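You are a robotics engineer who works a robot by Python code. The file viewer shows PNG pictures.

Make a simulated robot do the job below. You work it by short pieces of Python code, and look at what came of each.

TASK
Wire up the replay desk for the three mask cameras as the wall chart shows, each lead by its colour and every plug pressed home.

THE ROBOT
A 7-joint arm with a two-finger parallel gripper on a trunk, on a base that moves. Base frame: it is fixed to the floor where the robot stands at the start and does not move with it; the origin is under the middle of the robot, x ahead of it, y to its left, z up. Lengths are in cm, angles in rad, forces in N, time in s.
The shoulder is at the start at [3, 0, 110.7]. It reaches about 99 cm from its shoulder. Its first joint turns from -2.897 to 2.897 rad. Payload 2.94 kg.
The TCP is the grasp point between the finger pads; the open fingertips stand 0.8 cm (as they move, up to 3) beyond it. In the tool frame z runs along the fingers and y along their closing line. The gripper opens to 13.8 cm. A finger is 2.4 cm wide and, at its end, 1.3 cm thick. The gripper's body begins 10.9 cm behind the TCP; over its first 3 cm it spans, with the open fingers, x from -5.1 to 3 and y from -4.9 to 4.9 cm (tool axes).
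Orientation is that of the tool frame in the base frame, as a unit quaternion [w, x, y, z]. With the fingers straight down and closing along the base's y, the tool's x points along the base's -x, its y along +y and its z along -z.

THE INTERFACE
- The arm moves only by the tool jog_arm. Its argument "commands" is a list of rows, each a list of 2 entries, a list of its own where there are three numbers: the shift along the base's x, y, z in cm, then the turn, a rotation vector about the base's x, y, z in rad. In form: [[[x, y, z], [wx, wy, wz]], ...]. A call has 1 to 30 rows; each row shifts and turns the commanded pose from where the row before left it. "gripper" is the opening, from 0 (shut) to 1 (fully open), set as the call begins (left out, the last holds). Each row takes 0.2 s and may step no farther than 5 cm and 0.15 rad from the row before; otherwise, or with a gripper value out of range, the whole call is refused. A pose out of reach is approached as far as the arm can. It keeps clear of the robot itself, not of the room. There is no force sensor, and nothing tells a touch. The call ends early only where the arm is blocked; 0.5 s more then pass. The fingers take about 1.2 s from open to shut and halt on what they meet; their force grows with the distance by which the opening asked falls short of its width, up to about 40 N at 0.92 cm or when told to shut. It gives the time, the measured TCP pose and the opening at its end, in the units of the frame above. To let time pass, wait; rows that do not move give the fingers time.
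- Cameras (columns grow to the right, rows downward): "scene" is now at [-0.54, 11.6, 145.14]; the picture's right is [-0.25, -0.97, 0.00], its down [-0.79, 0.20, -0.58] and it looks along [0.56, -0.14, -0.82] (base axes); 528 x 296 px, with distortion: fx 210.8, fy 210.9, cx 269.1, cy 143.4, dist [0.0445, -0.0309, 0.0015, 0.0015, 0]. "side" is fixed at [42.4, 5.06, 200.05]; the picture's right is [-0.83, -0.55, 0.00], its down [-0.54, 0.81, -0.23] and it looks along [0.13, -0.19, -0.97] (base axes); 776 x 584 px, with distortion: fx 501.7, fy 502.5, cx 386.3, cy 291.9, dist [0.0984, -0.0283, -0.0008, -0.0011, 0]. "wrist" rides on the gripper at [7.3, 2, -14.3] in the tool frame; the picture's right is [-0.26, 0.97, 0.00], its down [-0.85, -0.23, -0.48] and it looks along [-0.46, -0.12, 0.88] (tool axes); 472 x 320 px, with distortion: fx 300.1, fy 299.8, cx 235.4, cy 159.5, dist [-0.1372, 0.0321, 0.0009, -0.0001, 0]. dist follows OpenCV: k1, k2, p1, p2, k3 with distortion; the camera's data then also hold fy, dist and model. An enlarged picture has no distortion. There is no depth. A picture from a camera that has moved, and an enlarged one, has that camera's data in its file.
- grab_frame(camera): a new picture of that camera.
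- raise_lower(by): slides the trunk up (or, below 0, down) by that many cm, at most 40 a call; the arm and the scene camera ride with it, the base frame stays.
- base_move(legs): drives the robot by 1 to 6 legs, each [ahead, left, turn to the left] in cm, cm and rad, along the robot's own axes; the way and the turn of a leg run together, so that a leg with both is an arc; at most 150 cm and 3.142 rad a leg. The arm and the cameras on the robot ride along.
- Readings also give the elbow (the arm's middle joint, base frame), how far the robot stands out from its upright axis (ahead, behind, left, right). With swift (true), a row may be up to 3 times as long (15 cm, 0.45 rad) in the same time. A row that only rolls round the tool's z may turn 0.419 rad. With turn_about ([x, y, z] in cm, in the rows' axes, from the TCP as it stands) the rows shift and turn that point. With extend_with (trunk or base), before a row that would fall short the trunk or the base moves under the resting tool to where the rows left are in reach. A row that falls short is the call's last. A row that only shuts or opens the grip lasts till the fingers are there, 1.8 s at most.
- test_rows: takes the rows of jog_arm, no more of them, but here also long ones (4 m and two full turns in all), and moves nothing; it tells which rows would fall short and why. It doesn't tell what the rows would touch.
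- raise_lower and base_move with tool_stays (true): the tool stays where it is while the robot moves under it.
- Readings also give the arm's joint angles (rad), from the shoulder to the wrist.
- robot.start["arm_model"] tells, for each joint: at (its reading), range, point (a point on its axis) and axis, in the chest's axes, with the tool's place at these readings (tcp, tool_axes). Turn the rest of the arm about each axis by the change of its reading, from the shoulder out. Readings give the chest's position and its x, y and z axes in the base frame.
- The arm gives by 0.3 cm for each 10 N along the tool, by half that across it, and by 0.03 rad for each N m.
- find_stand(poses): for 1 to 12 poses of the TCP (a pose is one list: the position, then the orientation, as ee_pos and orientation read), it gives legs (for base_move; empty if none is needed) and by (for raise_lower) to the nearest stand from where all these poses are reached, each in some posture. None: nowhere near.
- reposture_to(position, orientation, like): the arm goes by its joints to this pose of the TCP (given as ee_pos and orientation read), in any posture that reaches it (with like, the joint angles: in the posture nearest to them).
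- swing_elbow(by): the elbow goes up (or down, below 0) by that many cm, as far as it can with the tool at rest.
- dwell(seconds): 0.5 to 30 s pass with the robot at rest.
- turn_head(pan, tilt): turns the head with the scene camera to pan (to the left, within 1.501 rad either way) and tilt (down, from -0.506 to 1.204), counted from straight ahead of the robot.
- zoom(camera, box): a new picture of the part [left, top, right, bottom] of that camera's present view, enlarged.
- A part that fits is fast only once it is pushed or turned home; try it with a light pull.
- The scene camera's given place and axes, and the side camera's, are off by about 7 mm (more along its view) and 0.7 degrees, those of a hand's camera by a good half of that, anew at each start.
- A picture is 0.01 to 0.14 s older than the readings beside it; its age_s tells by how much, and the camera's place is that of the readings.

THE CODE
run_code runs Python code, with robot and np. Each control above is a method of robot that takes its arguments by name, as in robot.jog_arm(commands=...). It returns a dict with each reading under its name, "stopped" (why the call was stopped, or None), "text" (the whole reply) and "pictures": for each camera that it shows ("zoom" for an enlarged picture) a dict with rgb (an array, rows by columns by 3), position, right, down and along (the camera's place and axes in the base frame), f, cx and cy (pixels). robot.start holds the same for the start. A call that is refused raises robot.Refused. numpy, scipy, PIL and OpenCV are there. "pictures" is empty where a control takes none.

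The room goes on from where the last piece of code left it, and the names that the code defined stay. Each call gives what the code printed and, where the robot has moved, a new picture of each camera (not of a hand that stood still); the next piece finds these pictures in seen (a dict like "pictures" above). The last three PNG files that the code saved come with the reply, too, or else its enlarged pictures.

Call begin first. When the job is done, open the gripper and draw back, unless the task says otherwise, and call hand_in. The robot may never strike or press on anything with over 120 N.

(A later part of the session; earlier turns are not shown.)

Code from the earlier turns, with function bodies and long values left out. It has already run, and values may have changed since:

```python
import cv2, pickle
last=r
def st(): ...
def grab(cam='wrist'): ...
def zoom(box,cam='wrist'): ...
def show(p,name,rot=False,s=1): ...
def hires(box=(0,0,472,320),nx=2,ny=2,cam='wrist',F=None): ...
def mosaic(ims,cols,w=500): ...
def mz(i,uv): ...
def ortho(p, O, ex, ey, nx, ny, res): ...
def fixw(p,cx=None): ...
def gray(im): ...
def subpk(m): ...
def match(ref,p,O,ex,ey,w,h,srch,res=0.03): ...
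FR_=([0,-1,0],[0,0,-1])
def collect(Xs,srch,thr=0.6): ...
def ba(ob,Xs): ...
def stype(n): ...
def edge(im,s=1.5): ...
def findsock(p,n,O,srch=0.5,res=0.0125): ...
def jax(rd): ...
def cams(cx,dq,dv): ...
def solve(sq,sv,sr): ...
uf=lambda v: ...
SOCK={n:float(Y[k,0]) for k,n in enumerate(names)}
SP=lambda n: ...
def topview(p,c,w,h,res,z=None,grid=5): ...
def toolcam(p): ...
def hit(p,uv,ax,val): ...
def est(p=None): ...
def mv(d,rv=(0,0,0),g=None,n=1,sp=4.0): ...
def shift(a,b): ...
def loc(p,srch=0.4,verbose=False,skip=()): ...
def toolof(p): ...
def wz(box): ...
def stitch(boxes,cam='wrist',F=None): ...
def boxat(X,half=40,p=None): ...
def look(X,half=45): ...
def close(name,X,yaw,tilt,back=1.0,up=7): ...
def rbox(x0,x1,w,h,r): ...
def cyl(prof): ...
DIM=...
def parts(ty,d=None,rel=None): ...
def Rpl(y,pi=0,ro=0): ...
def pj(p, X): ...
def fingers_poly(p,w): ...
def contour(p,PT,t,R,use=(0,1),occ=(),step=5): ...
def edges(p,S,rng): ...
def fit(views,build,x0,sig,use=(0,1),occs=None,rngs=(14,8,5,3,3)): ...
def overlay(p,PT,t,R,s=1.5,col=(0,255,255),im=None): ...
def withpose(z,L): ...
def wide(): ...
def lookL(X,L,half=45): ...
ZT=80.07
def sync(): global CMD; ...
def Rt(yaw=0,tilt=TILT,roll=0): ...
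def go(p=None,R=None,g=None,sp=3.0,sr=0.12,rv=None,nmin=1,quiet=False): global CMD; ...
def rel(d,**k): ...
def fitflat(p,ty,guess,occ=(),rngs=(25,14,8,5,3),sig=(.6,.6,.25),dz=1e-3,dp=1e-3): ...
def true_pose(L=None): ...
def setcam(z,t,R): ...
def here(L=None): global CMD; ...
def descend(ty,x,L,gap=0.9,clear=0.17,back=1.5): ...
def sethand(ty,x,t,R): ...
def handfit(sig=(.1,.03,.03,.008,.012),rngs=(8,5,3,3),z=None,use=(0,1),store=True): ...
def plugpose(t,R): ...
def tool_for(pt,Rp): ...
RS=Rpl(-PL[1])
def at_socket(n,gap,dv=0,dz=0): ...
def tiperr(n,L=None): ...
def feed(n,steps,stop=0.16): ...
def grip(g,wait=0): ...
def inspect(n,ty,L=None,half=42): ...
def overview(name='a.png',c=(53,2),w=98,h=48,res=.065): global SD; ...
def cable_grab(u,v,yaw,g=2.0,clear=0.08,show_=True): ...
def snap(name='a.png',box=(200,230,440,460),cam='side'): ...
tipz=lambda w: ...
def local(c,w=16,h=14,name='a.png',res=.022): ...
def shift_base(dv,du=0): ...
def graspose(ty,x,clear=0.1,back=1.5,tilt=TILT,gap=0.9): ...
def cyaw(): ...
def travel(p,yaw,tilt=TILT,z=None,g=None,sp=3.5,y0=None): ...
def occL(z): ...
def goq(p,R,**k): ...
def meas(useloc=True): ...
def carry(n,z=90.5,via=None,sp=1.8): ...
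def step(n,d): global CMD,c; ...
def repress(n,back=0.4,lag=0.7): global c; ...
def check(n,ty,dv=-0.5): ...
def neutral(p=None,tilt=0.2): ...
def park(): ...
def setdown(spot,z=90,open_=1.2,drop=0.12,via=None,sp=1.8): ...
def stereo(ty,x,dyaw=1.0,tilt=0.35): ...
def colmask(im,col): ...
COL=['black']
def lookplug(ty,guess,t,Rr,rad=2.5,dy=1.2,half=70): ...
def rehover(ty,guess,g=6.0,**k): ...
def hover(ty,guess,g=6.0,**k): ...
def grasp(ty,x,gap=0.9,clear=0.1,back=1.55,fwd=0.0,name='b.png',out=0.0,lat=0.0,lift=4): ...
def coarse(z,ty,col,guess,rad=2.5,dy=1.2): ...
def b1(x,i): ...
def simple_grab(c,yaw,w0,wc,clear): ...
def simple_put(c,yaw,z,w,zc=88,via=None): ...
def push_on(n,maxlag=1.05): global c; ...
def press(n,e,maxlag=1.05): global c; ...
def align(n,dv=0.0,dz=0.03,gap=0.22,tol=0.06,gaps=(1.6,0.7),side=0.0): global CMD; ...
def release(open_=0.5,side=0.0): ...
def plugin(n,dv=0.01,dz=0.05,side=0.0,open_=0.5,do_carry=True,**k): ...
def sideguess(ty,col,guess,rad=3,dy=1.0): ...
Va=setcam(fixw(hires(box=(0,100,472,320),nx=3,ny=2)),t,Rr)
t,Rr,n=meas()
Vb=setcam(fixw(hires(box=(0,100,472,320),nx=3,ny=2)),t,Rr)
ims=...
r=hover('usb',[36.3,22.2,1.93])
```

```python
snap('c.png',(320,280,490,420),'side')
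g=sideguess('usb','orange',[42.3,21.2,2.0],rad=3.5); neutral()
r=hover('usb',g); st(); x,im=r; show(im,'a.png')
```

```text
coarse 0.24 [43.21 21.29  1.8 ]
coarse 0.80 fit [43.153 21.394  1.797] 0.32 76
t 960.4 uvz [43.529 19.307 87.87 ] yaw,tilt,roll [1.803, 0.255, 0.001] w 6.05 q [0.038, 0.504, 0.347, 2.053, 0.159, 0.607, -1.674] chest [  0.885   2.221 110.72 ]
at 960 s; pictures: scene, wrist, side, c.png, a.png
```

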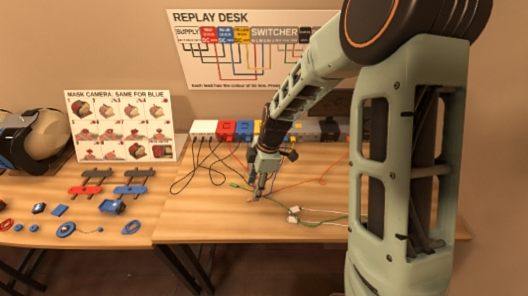

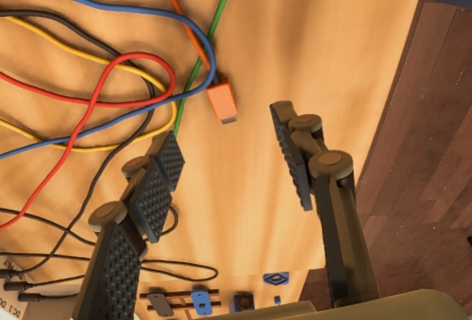

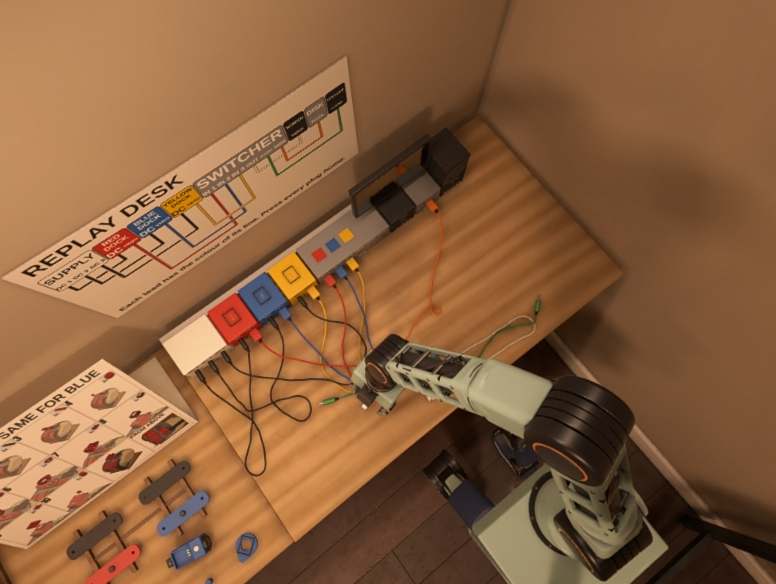

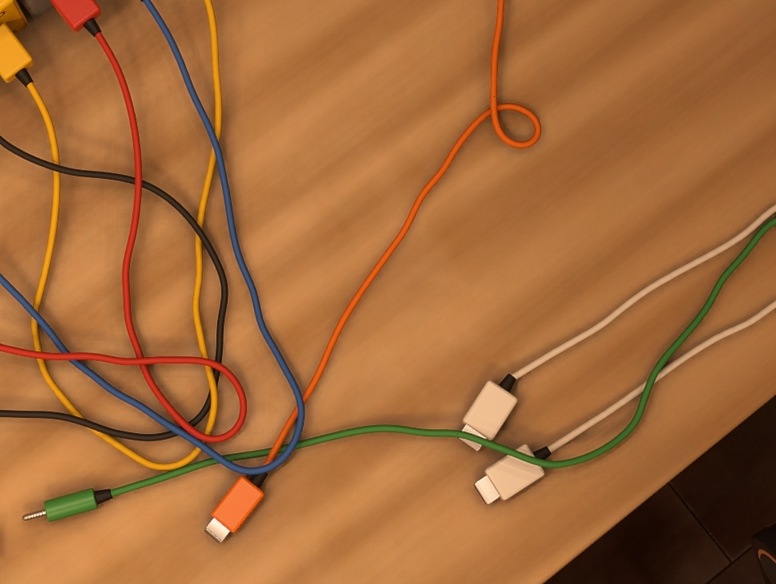

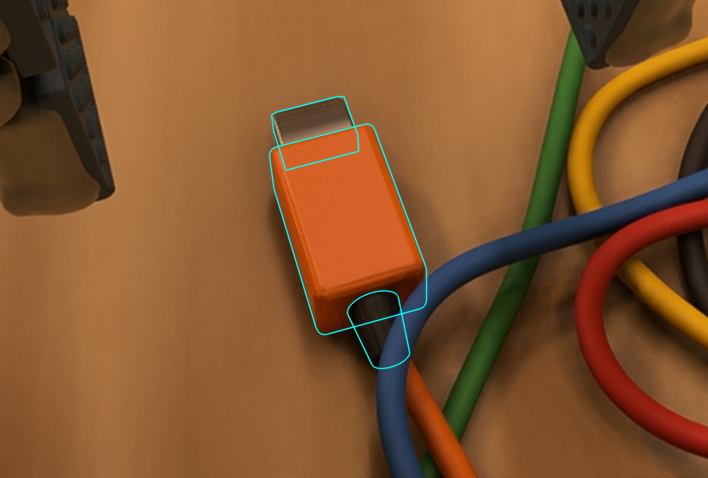

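```python
if grasp('usb',x,gap=.7,back=1.5,fwd=.9,lift=1.2):
    travel([37,18,85],1.7,sp=1.0); travel([37,10,90],1.2,sp=1.3)
    print(plugin('DSK',z=91,via=[([48,-2,96],0.4)]))
```

```text
low fit [43.133 21.345  1.811] 0.18 50 loc 0
coarse 0.76 moved 0.22 grasp fit [43.26  21.287  1.808  0.017 -0.   ] 0.18 71 err [ 0.206 -0.076  0.038] loc 0
width 1.73 in hand [-1.533 -0.08   3.158] angle 0.248 margin 0.40
handfit [-0.106  0.003  0.     0.001  0.   ] 0.25 69
handfit [-0.145  0.028 -0.021  0.009 -0.001] 0.33 69
 tip [-2.527  0.094 -0.149] ang [-0.002 -0.002  0.009] n 32
 tip [-0.701 -0.065  0.079] ang [-0.002 -0.002  0.   ] n 32
 tip [-0.31   0.141  0.066] ang [-0.002 -0.001  0.   ] n 32
 tip [-0.319  0.024  0.01 ] ang [-0.002 -0.002  0.   ] n 30
 cmd 0.20 tip [ 0.113 -0.086 -0.138] lag 0.09 ang [-0.002  0.001  0.   ] 
 cmd 0.40 tip [ 0.265 -0.004  0.063] lag 0.13 ang [-0.002 -0.001  0.001] 
 cmd 0.70 tip [0.356 0.018 0.065] lag 0.34 ang [-0.001  0.004  0.001] 
 cmd 1.00 tip [0.477 0.036 0.064] lag 0.52 ang [-0.001  0.009  0.001] 
 cmd 1.30 tip [0.58  0.037 0.062] lag 0.72 ang [-0.001  0.013  0.001] 
 cmd 1.50 tip [0.951 0.035 0.054] lag 0.55 ang [-0.001  0.012  0.001] 
 cmd 1.70 tip [0.997 0.036 0.051] lag 0.70 ang [-0.001  0.015  0.001] 
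 cmd 1.90 tip [0.999 0.035 0.048] lag 0.90 ang [0.001 0.018 0.002] 
home
 cmd 1.00 tip [0.999 0.034 0.064] lag -0.00 ang [-0.002 -0.002  0.001] 
handfit [-0.261  0.013 -0.037  0.01   0.004] 0.36 71
open 2.21
DSK body front vs face [ 0.022 -0.004 -0.001 -0.002  0.003] 0.3 109
True
at 992 s; pictures: scene, wrist, side, b.png, a.png
```

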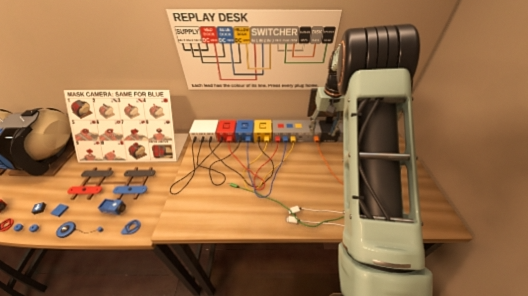

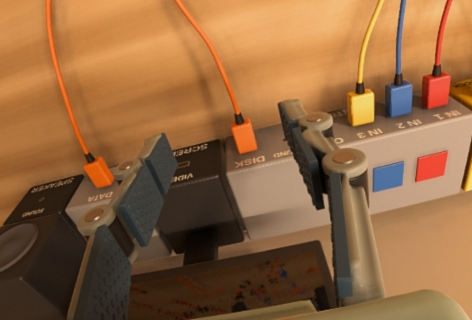

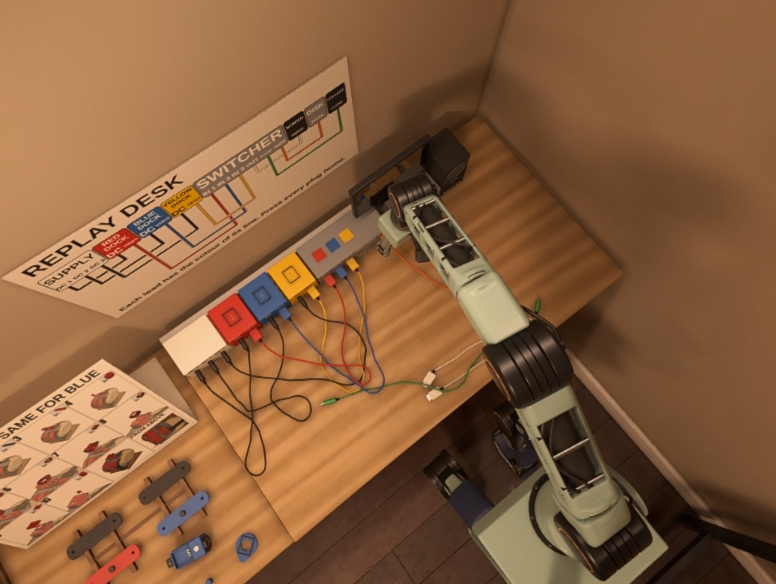

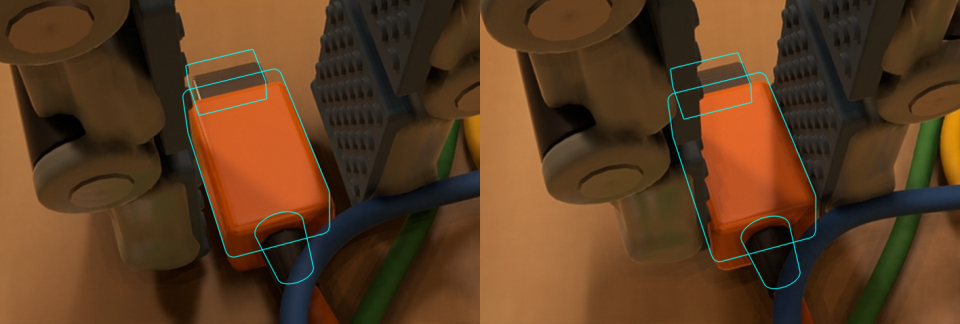

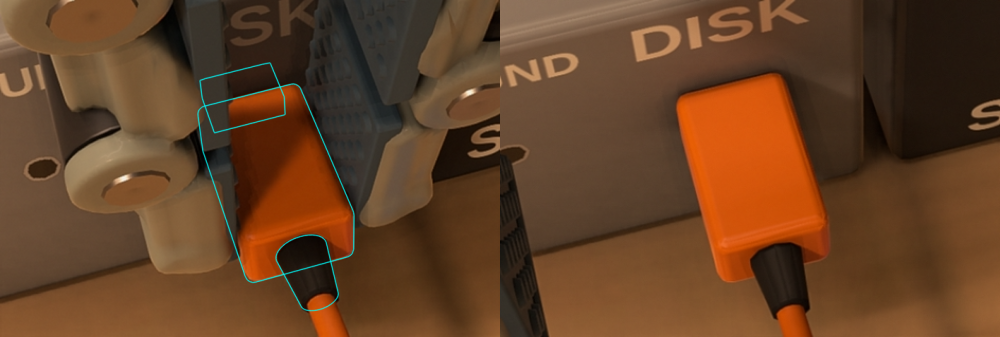

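```python
COL[0]='green'
g=sideguess('jack','green',[49.5,28.6,1.2],rad=3); neutral()
x,im=hover('jack',g); st()
t,Rr,n=meas(); c=np.array([x[0],x[1],ZT+.6])-1.0*np.array([np.cos(x[2]),np.sin(x[2]),0]); V1=setcam(zoom(boxat(c,52,setcam(grab(),t,Rr))),t,Rr)
def b1(y,i):
    d=dict(DIM['jack'],L=y[3],W=y[4],H=y[4],T=y[5]); return parts('jack',d),np.array([y[0],y[1],ZT+d['H']/2]),Rpl(y[2])
y,e,k=fit([V1],b1,list(x)+[2.8,1.16,1.35],[.3,.3,.1,.1,.1,.2],use=(0,1,2),rngs=(10,6,4,3)); print(y,e,k)
show(overlay(V1,*b1(y,0))[::-1,::-1],'a.png')
```

```text
coarse 0.96 [49.49 28.54  1.2 ]
coarse 0.93 fit [49.476 28.621  1.177] 0.1 74
t 998.6 uvz [48.621 26.666 87.6  ] yaw,tilt,roll [1.198, 0.25, 0.001] w 5.99 q [-0.236, 0.562, 0.216, 1.927, 0.133, 0.492, -0.908] chest [  0.866   2.372 110.63 ]
[49.478 28.636  1.177  2.82   1.172  1.375] 0.14540241737049872 121
at 999 s; pictures: scene, wrist, side, a.png
```

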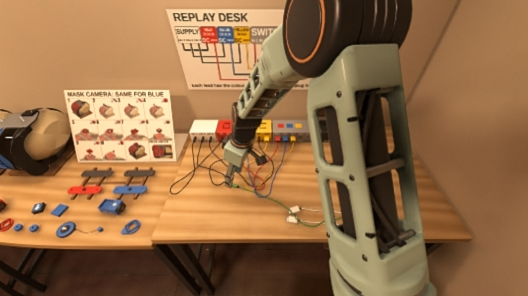

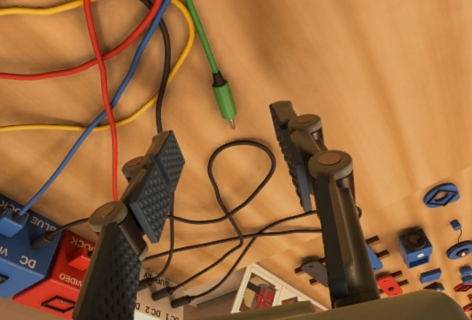

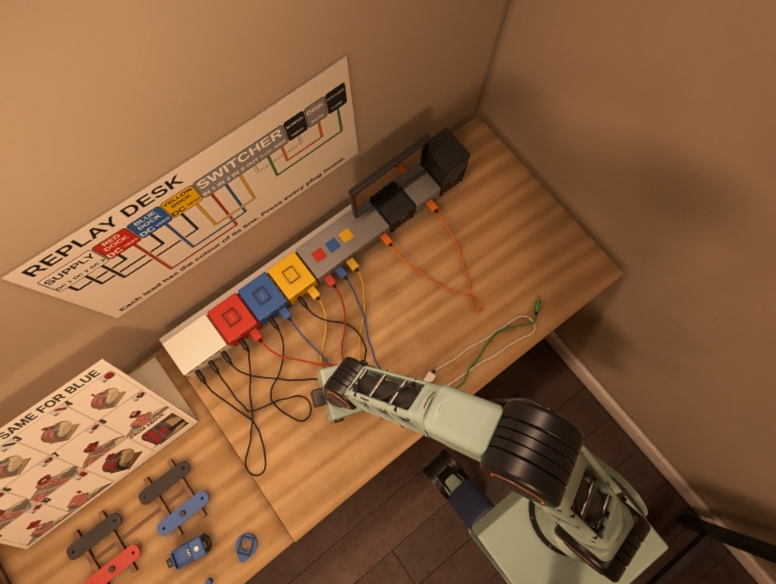

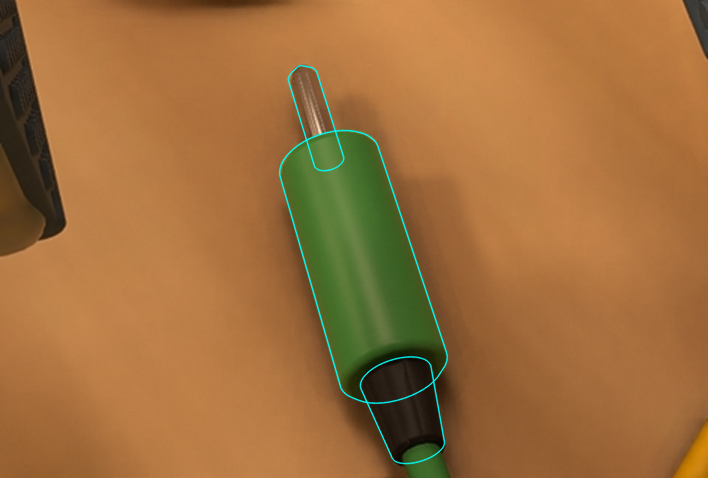

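```python
DIM['jack']['T']=1.37
if grasp('jack',x,lift=2):
    travel([39,27,85.5],1.5,sp=1.0); travel([39,18,94],1.4,sp=1.2)
    ok=carry('SND',z=92,via=[([47,6,103],0.6),([58,-2,97],0.1)]); im,_=handfit(); show(im,'a.png'); st()
```

```text
low fit [49.474 28.493  1.175] 0.22 64 loc 0
coarse 0.92 moved 0.41 grasp fit [49.488 28.553  1.174  0.034  0.   ] 0.31 71 err [ 0.019  0.127 -0.06 ] loc 0
width 1.22 in hand [-1.508 -0.08   2.992] angle 0.250 margin 0.34
handfit [ 0.017 -0.003  0.001 -0.001  0.003] 0.26 51
handfit [ 0.019  0.004 -0.002  0.002  0.002] 0.24 50
t 1018.5 uvz [66.636 -2.892 85.91 ] yaw,tilt,roll [0.0, 0.25, 0.0] w 1.22 q [0.08, 0.794, -0.005, 1.52, 0.045, 0.579, -0.122] chest [  0.869   2.363 110.63 ]
at 1018 s; pictures: scene, wrist, side, b.png, a.png
```

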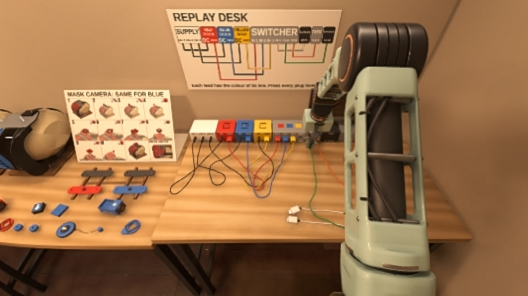

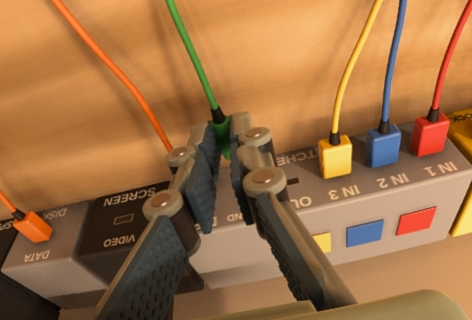

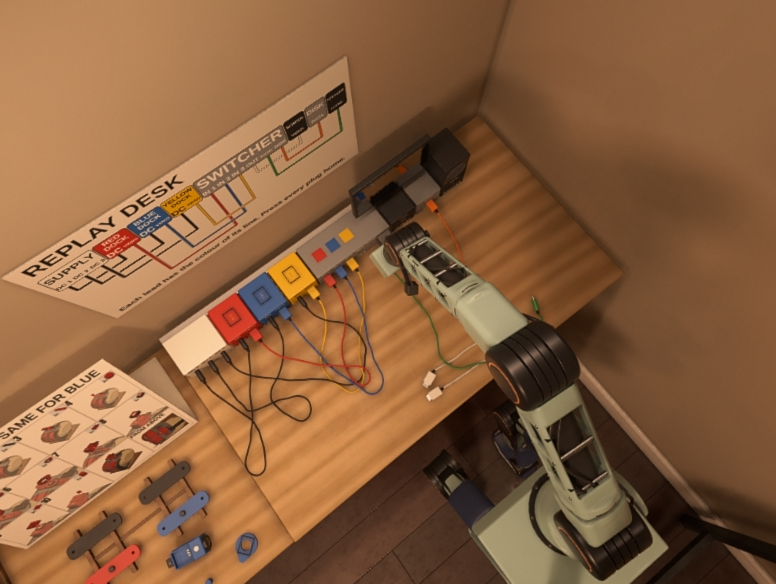

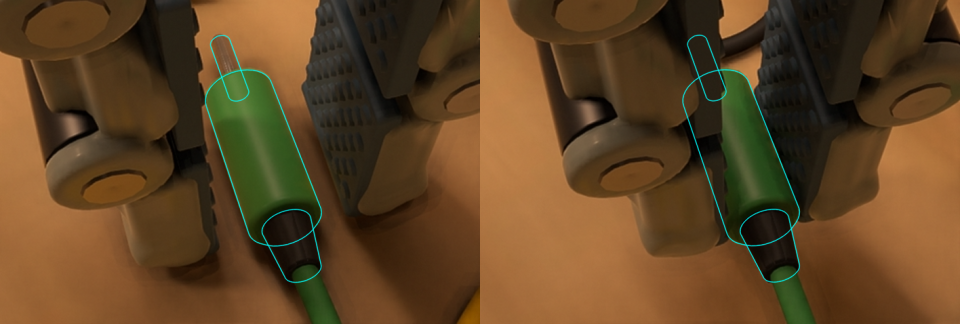

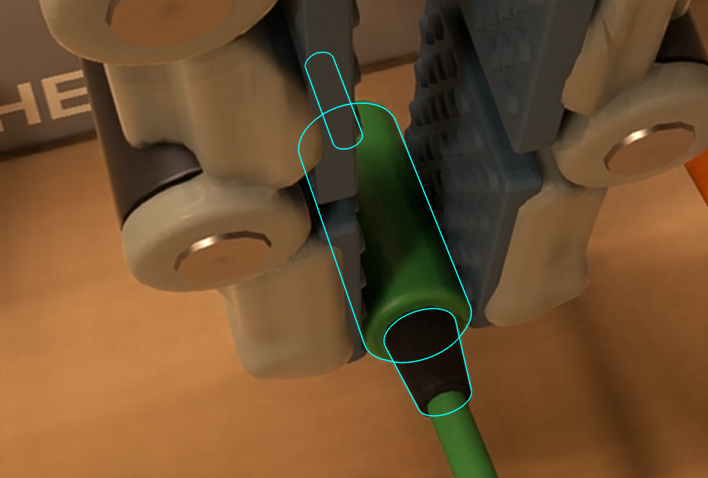

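```python
ok=plugin('SND',dv=0.02,dz=0.06,do_carry=False); print(ok)
if ok: park(); overview('c.png',c=(52,-12),w=56,h=46,res=.06)
```

```text
handfit [ 0.019 -0.005  0.    -0.     0.003] 0.23 51
 tip [-2.576  0.23  -0.026] ang [-0.    -0.003  0.001] n 33
 tip [-0.73  -0.016  0.066] ang [-0.     0.004  0.001] n 28
 tip [-0.219 -0.023 -0.026] ang [-0.001  0.005  0.001] n 29
 tip [-0.217 -0.021  0.073] ang [-0.001  0.004  0.001] n 29
 cmd 0.20 tip [ 0.113 -0.014  0.108] lag 0.09 ang [0.001 0.006 0.003] 
 cmd 0.40 tip [ 0.249 -0.01   0.102] lag 0.15 ang [0.    0.004 0.002] 
 cmd 0.70 tip [ 0.579 -0.012  0.104] lag 0.12 ang [0.001 0.008 0.003] 
 cmd 1.00 tip [ 0.707 -0.011  0.105] lag 0.29 ang [0.002 0.01  0.003] 
 cmd 1.30 tip [ 0.811 -0.011  0.104] lag 0.49 ang [0.002 0.015 0.004] 
 cmd 1.60 tip [ 1.107 -0.01   0.1  ] lag 0.49 ang [0.002 0.016 0.003] 
 cmd 1.90 tip [ 1.297 -0.009  0.09 ] lag 0.60 ang [0.002 0.018 0.003] 
 cmd 2.10 tip [ 1.308 -0.009  0.033] lag 0.79 ang [0.002 0.021 0.003] 
home
 cmd 1.31 tip [ 1.307 -0.01   0.035] lag 0.00 ang [0.001 0.005 0.002] 
handfit [ 0.006 -0.009  0.001 -0.003  0.004] 0.25 51
open 1.63
SND body front vs face [0.004 0.015 0.001 0.013 0.006] 0.56 103
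True
at 1036 s; pictures: scene, wrist, side, a.png, c.png
```

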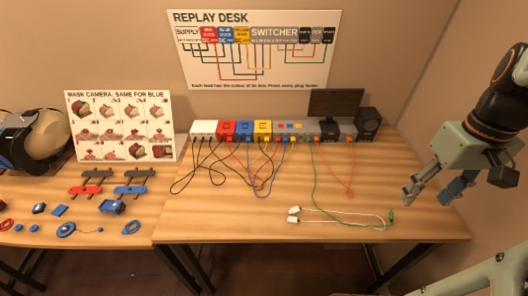

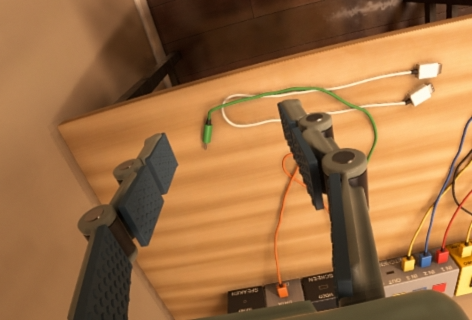

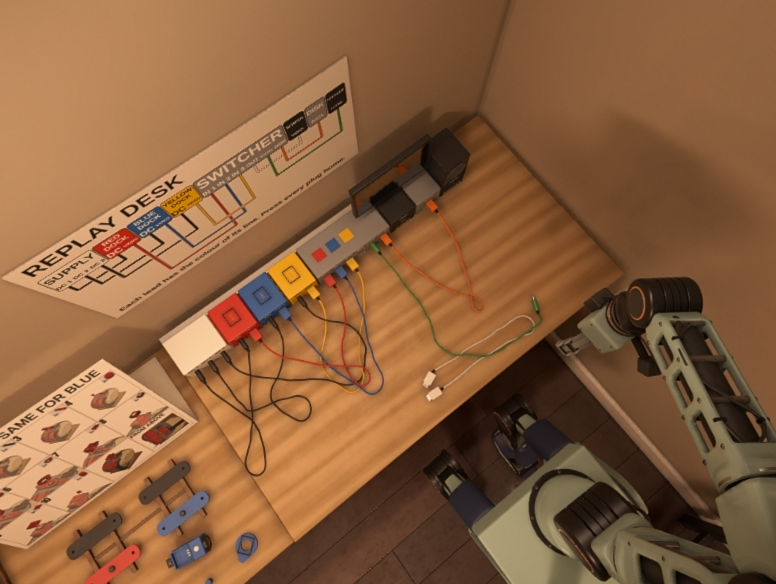

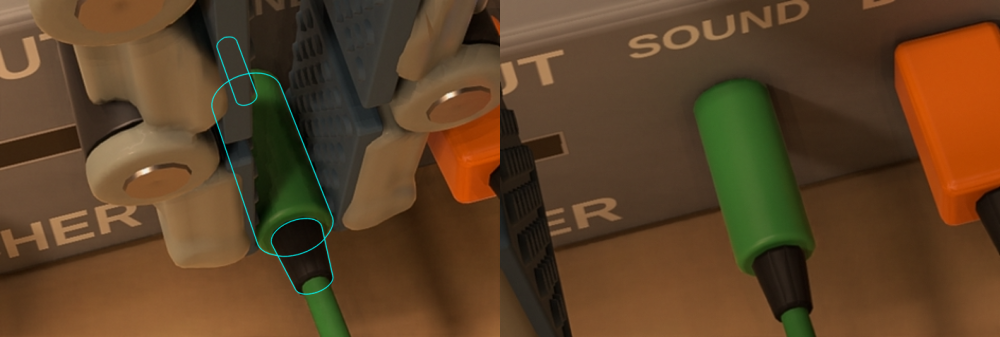

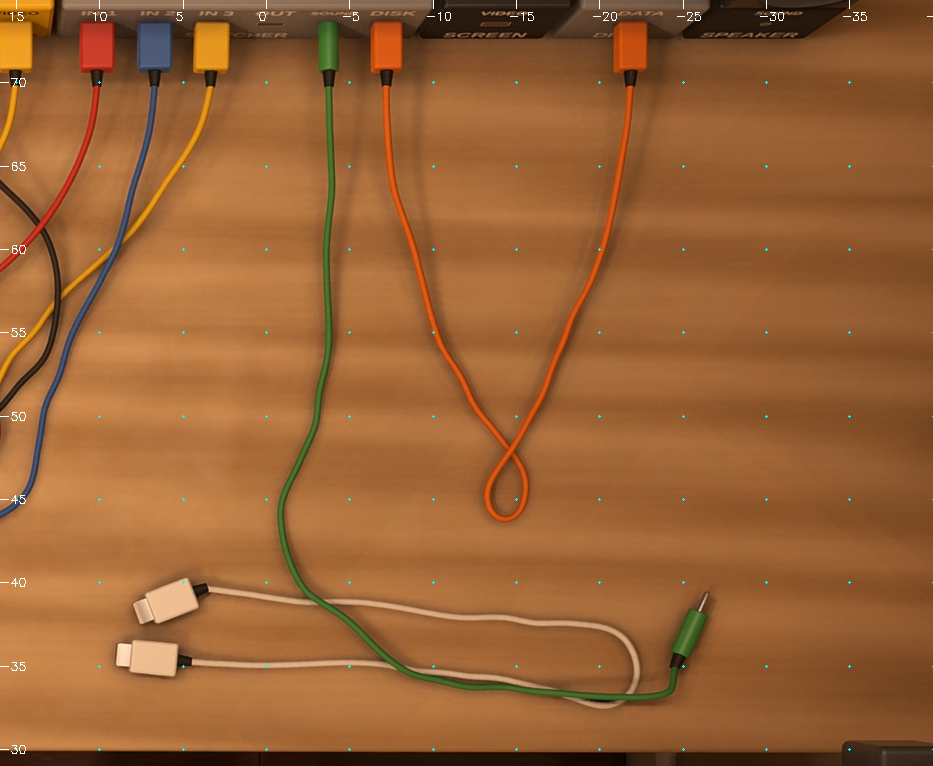

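```python
st()
overview('a.png',c=(52,0),w=76,h=46,res=.055)
print(SOCK)
```

```text
t 1036.4 uvz [ 27.872 -19.248 106.41 ] yaw,tilt,roll [0.005, 0.001, -0.006] w 7.0 q [0.033, -0.138, -0.635, 2.164, -0.093, 1.087, -0.63] chest [  0.904   2.29  110.72 ]
{'DC1': 46.657684841786704, 'DC2': 43.24413754576899, 'DC3': 39.83327682203002, 'RDC': 35.02148849081566, 'RV': 31.60443785611293, 'BDC': 26.80484699221855, 'BV': 23.3867798653462, 'YDC': 18.587245721780672, 'YV': 15.183436121349958, 'IN1': 10.383036196989327, 'IN2': 6.975502802690333, 'IN3': 3.574108362647659, 'OUT': 0.16637797805907792, 'SND': -3.2374029015363757, 'DSK': -6.641635884276517, 'SCR': -13.044331956537828, 'DAT': -20.959226587057216, 'SPK': -28.866869628529745}
at 1036 s; pictures: a.png
```

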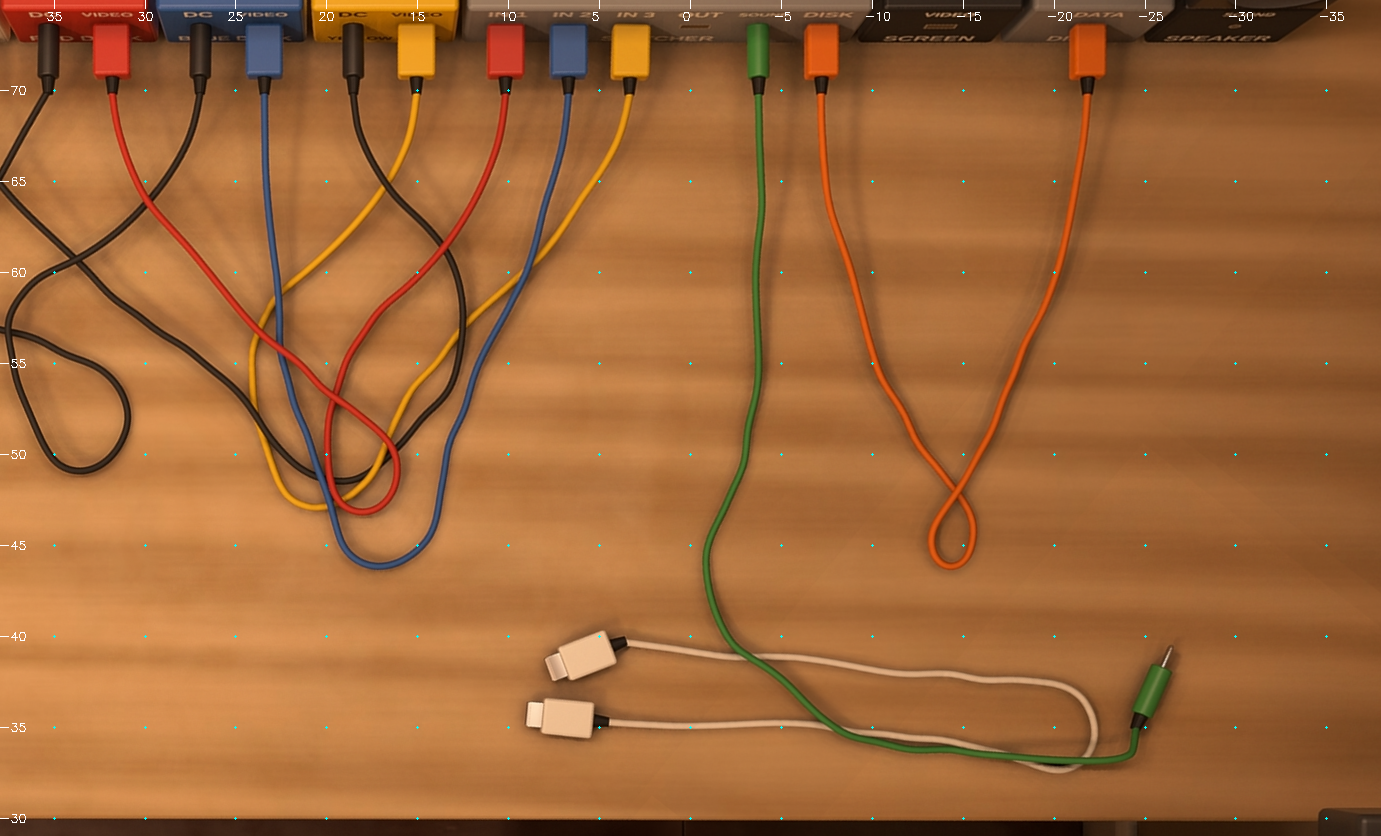

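```python
COL[0]='green'
g=sideguess('jack','green',[38.2,-25.9,-0.43],rad=3); print(g)
neutral()
r=hover('jack',g); x,im=r; print(x); show(im,'c.png'); st()
```

```text
coarse 0.97 [ 38.27 -25.98  -0.43]
[np.float64(38.26787155985833), np.float64(-25.978226716816422), np.float64(-0.4299999999999991)]
coarse 0.94 fit [ 38.134 -25.814  -0.418] 0.28 74
[ 38.134 -25.814  -0.418]
t 1044.4 uvz [ 36.203 -24.781  87.68 ] yaw,tilt,roll [-0.43, 0.25, 0.002] w 6.01 q [0.595, 0.365, -0.164, 2.281, 0.489, 0.295, -0.771] chest [  0.917   2.284 110.7  ]
at 1044 s; pictures: scene, wrist, side, c.png
```

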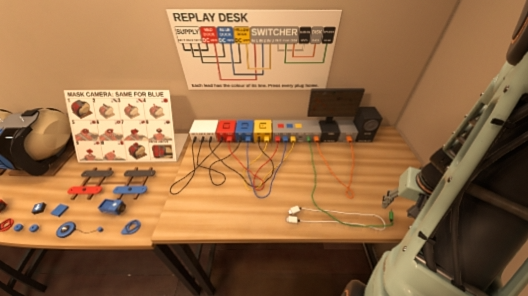

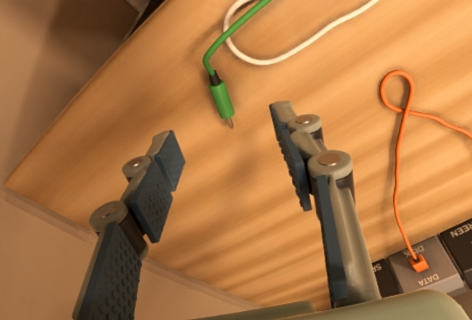

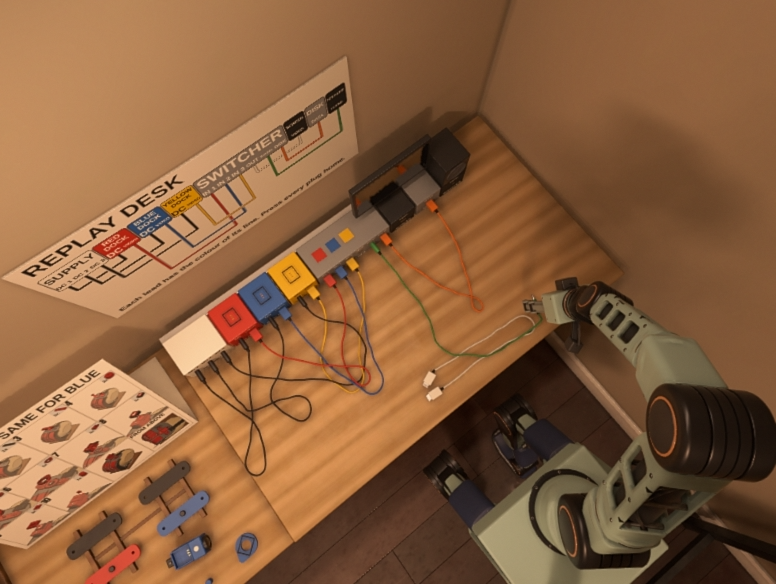

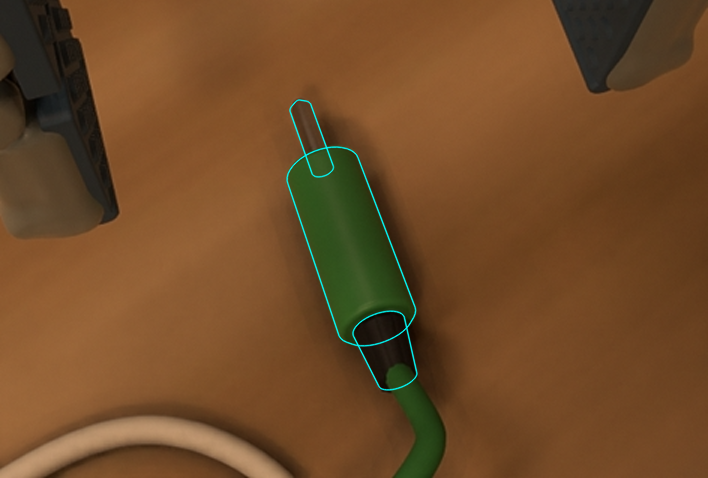

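```python
ok=grasp('jack',x,gap=0.8); print(ok); st()
```

```text
low fit [ 38.075 -25.764  -0.42 ] 0.58 65 loc 0
coarse 0.86 moved 0.43 grasp fit [ 38.181 -25.807  -0.424   0.028   0.001] 0.39 70 err [ 0.159 -0.195 -0.034] loc 0
width 1.19 in hand [-1.458 -0.08   3.001] angle 0.248 margin 0.30
handfit [-0.034  0.032 -0.014  0.006  0.002] 0.24 53
True
t 1050.7 uvz [ 36.318 -25.059  87.29 ] yaw,tilt,roll [-0.416, 0.247, 0.001] w 1.19 q [0.618, 0.379, -0.143, 2.279, 0.497, 0.284, -0.798] chest [  0.93    2.278 110.7  ]
at 1051 s; pictures: scene, wrist, side, b.png
```

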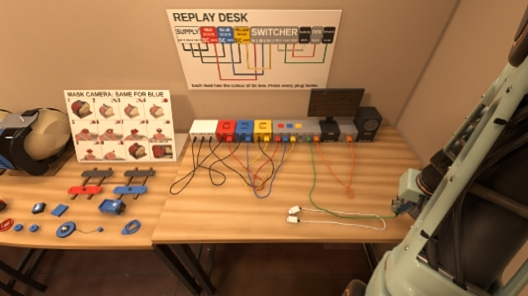

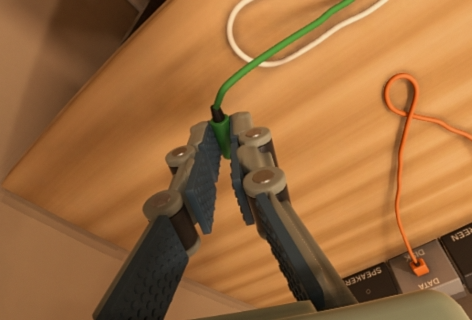

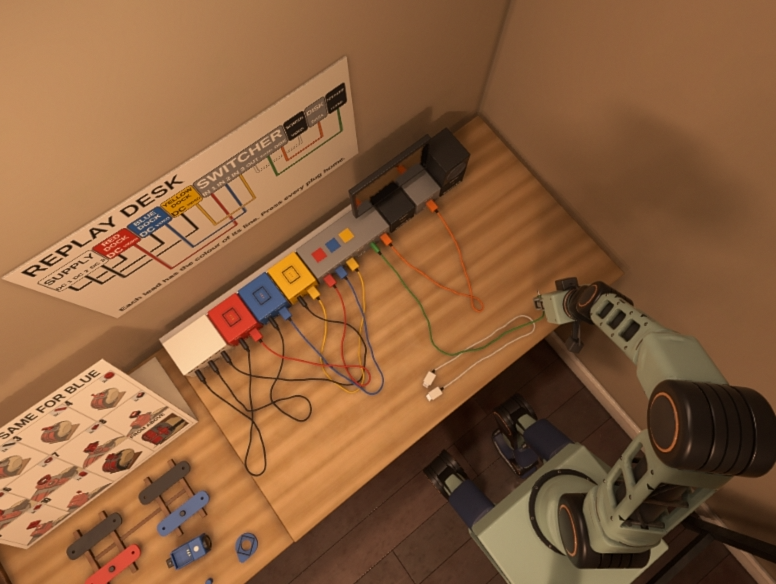

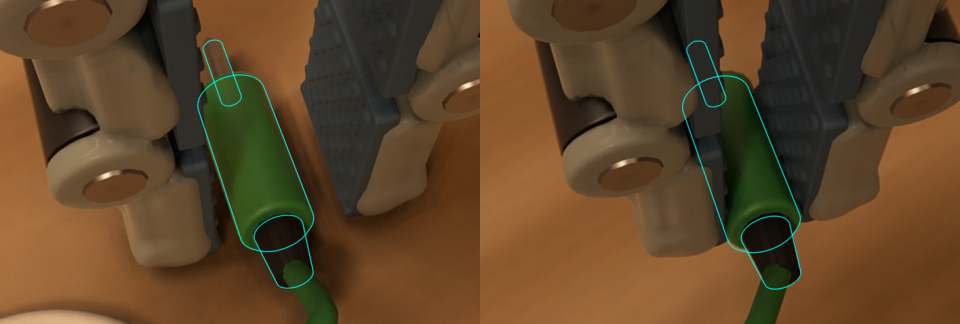

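```python
print(carry('SPK',z=91,via=[([38,-25.5,93],-0.35),([50,-27,95],-0.2)])); st()
```

```text
True
t 1058.9 uvz [ 66.616 -28.845  85.63 ] yaw,tilt,roll [-0.004, 0.249, -0.003] w 1.19 q [0.442, 1.005, -0.11, 1.108, 0.283, 0.827, -0.661] chest [  0.917   2.284 110.7  ]
at 1059 s; pictures: scene, wrist, side
```

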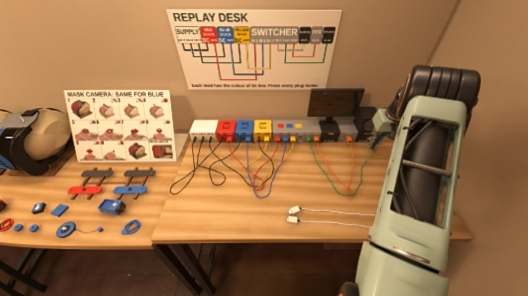

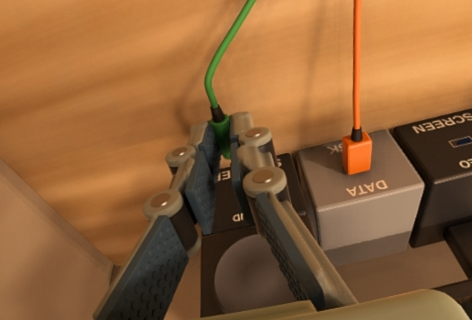

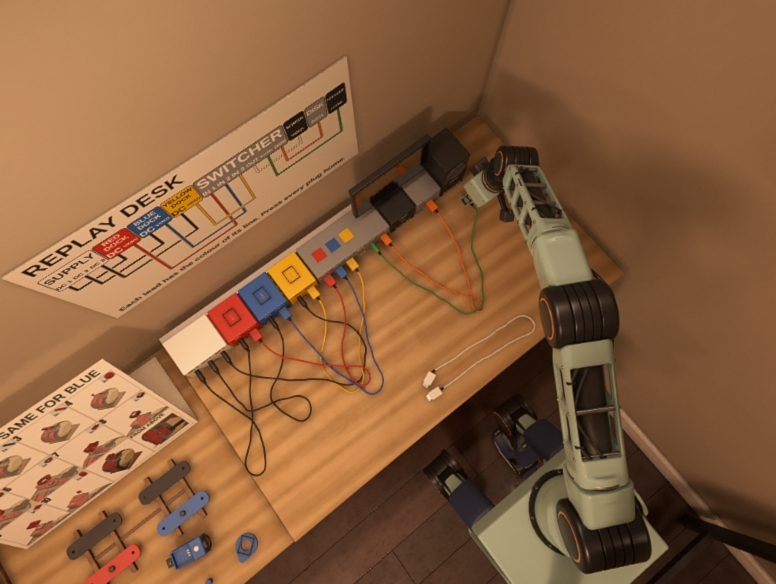

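```python
print(plugin('SPK',dv=0.02,dz=0.06,do_carry=False)); st()
```

```text
handfit [-0.011 -0.016  0.003 -0.003  0.004] 0.31 53
 tip [-2.561 -0.181 -0.216] ang [-0.003 -0.003 -0.005] n 14
 tip [-0.811  0.007  0.022] ang [-0.003 -0.003 -0.005] n 14
 tip [-0.223  0.106  0.221] ang [-0.003 -0.003 -0.005] n 14
 tip [-0.217 -0.039  0.072] ang [-0.003 -0.003 -0.005] n 14
 cmd 0.20 tip [ 0.145 -0.046 -0.004] lag 0.05 ang [ 0.     0.003 -0.003] 
 cmd 0.40 tip [ 0.391  0.012 -0.008] lag 0.01 ang [ 0.001  0.002 -0.002] 
 cmd 0.70 tip [ 0.717  0.02  -0.023] lag -0.02 ang [ 0.001  0.002 -0.002] 
 cmd 1.00 tip [ 0.827  0.017 -0.02 ] lag 0.17 ang [ 0.002  0.005 -0.001] 
 cmd 1.30 tip [ 0.954  0.009 -0.022] lag 0.35 ang [ 0.002  0.009 -0.002] 
 cmd 1.60 tip [ 1.385  0.004 -0.019] lag 0.21 ang [ 0.001  0.009 -0.003] 
 cmd 1.80 tip [ 1.388  0.004 -0.023] lag 0.41 ang [ 0.001  0.011 -0.003] 
 cmd 2.00 tip [ 1.389  0.002 -0.029] lag 0.61 ang [ 0.002  0.014 -0.003] 
home
 cmd 1.39 tip [ 1.383 -0.003 -0.014] lag 0.01 ang [ 0.001  0.004 -0.002] 
handfit [-0.012 -0.023  0.006 -0.002  0.003] 0.27 53
open 1.7
Traceback (most recent call last):
  File "code111", line 1, in <module>
    print(plugin('SPK',dv=0.02,dz=0.06,do_carry=False)); st()
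          ~~~~~~^^^^^^^^^^^^^^^^^^^^^^^^^^^^^^^^^^^^^^
  File "code96", line 38, in plugin
    release(open_,side); im3,z=check(n,ty); show(mosaic([im2,z['rgb'][::-1,::-1]],2,500),'a.png'); return True
                               ~~~~~^^^^^^
  File "code63", line 13, in check
    return inspect(n,ty)
TypeError: 'module' object is not callable
at 1072 s; pictures: scene, wrist, side, 3870_zoom.png, 3871_zoom.png, 3872_zoom.png
```

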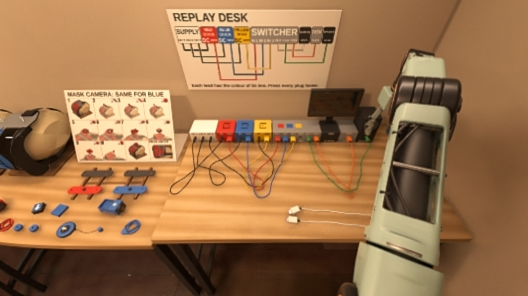

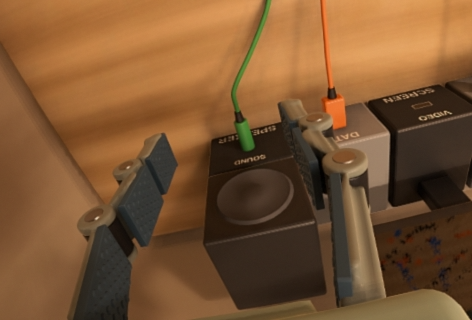

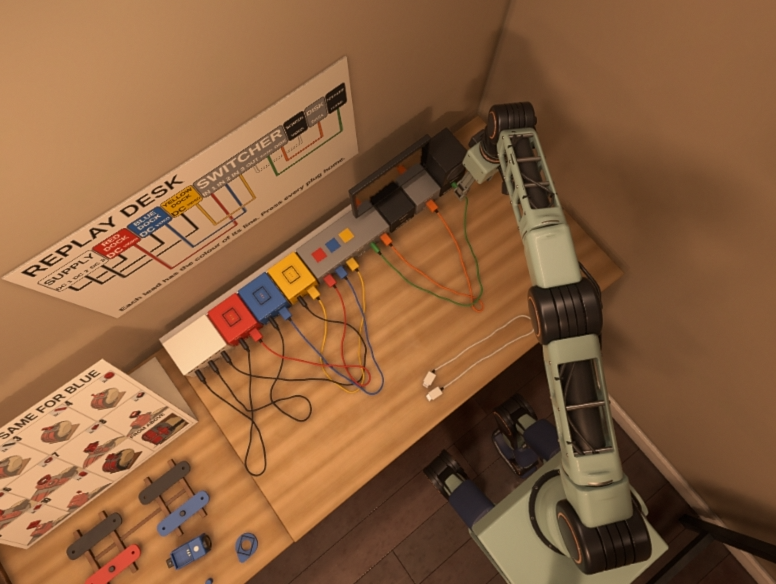

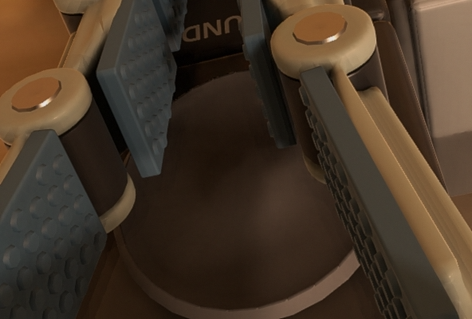

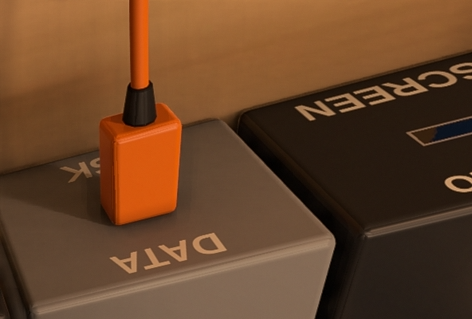

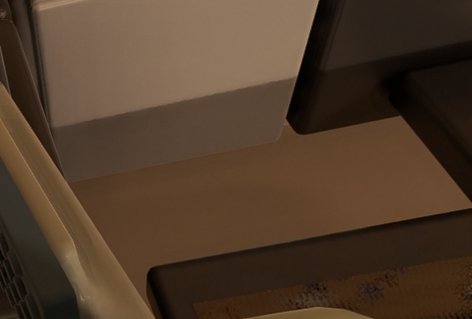

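```python
import inspect as _insp, linecache
def inspect(n,ty,L=None,half=42):
    L=L or wide(); z=lookL(SP(n)-[1.2,0,0],L,half)
    b=lambda x,i:(parts(ty),SP(n)+x[:3],RS@Rpl(x[3],x[4]))
    x,e,k=fit([z],b,np.zeros(5),[.5,.04,.005,.02,.01],occs=[[o for s,o in fingers_poly(z,last['width'])]],rngs=(12,8,5,3))
    print(n,'body front vs face',x,round(e,2),k); return overlay(z,*b(x,0))[::-1,::-1],z
im,z=inspect('SPK','jack'); show(mosaic([im,z['rgb'][::-1,::-1]],2,600),'a.png'); st()
```

```text
SPK body front vs face [0.053 0.029 0.001 0.006 0.003] 0.58 104
t 1072.5 uvz [ 67.013 -29.08   92.81 ] yaw,tilt,roll [-0.004, 0.096, -0.006] w 7.01 q [0.408, 1.075, -0.169, 0.742, 0.199, 1.248, -0.541] chest [  0.999   2.259 110.55 ]
at 1072 s; pictures: a.png
```

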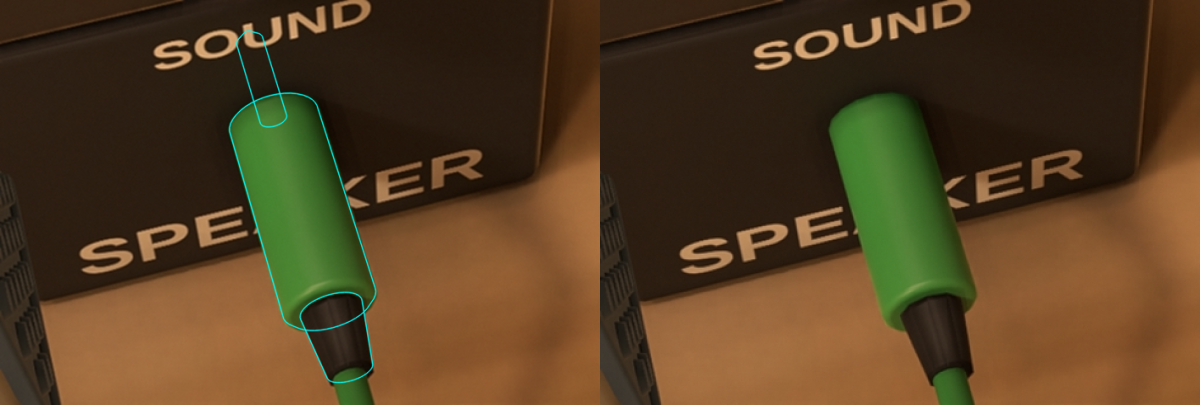

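```python
rel([-6,0,6]); neutral(); park(); overview('a.png',c=(52,-5),w=56,h=46,res=.055)
print(DIM)
```

```text
{'hdmi': {'L': 2.77, 'W': 1.98, 'H': 1.14, 'T': 0.89, 'tw': 1.39, 'th': 0.45}, 'usb': {'L': 2.76, 'W': 1.69, 'H': 1.13, 'T': 0.89, 'tw': 1.2, 'th': 0.45}, 'dc': {'L': 2.8, 'W': 1.16, 'H': 1.16, 'T': 0.93, 'tw': 0.55, 'th': 0.55}, 'jack': {'L': 2.8, 'W': 1.16, 'H': 1.16, 'T': 1.37, 'tw': 0.35, 'th': 0.35}}
at 1079 s; pictures: scene, wrist, side, a.png
```

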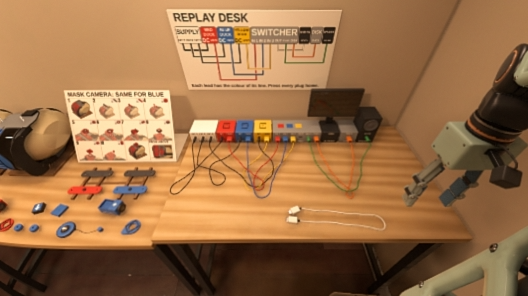

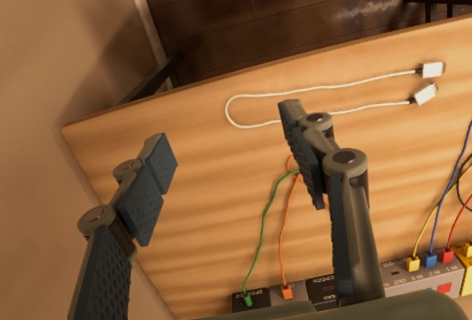

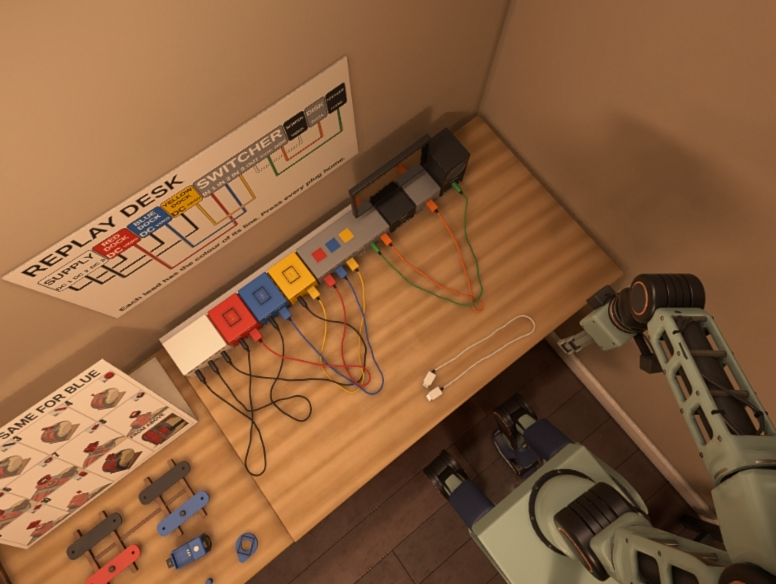

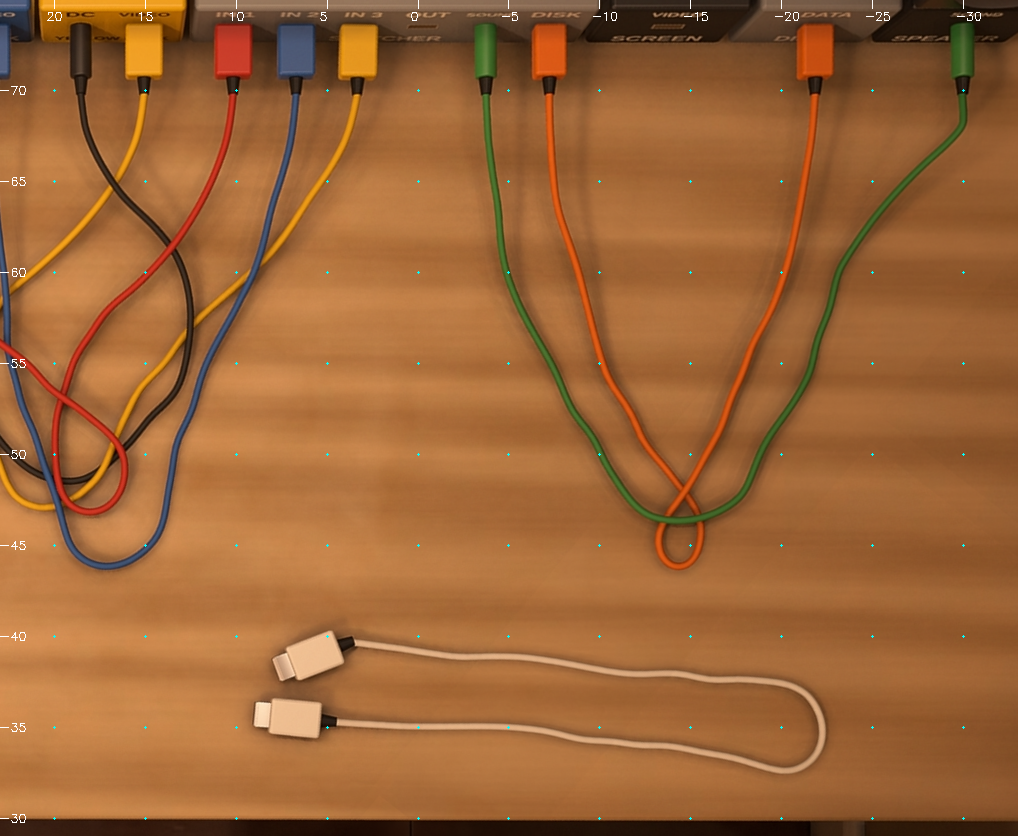

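```python
COL[0]='white'
g1=sideguess('hdmi','white',[38.5,7.0,1.97],rad=1); g2=sideguess('hdmi','white',[35.5,8.1,1.5],rad=1)
neutral()
r=hover('hdmi',[38.5,7.0,1.97],rad=0.8,dy=0.3); x,im=r; print(x); st()
t,Rr,n=meas(); xl,iml=lookplug('hdmi',[35.5,8.1,1.5],t,Rr,rad=0.8,dy=0.3)
show(mosaic([im,iml],2,650),'c.png')
```

```text
coarse 0.85 [38.48  6.97  1.92]
coarse 0.84 [35.67  8.13  1.45]
coarse 0.97 fit [38.396  7.083  1.928] 0.21 80
[38.396  7.083  1.928]
t 1088.1 uvz [39.236  4.967 87.93 ] yaw,tilt,roll [1.973, 0.255, -0.004] w 6.04 q [0.269, 0.405, 0.206, 2.201, 0.232, 0.675, -2.248] chest [  0.835   2.277 110.62 ]
coarse 0.74 fit [35.366  8.918  1.472] 0.13 38
at 1089 s; pictures: scene, wrist, side, c.png
```

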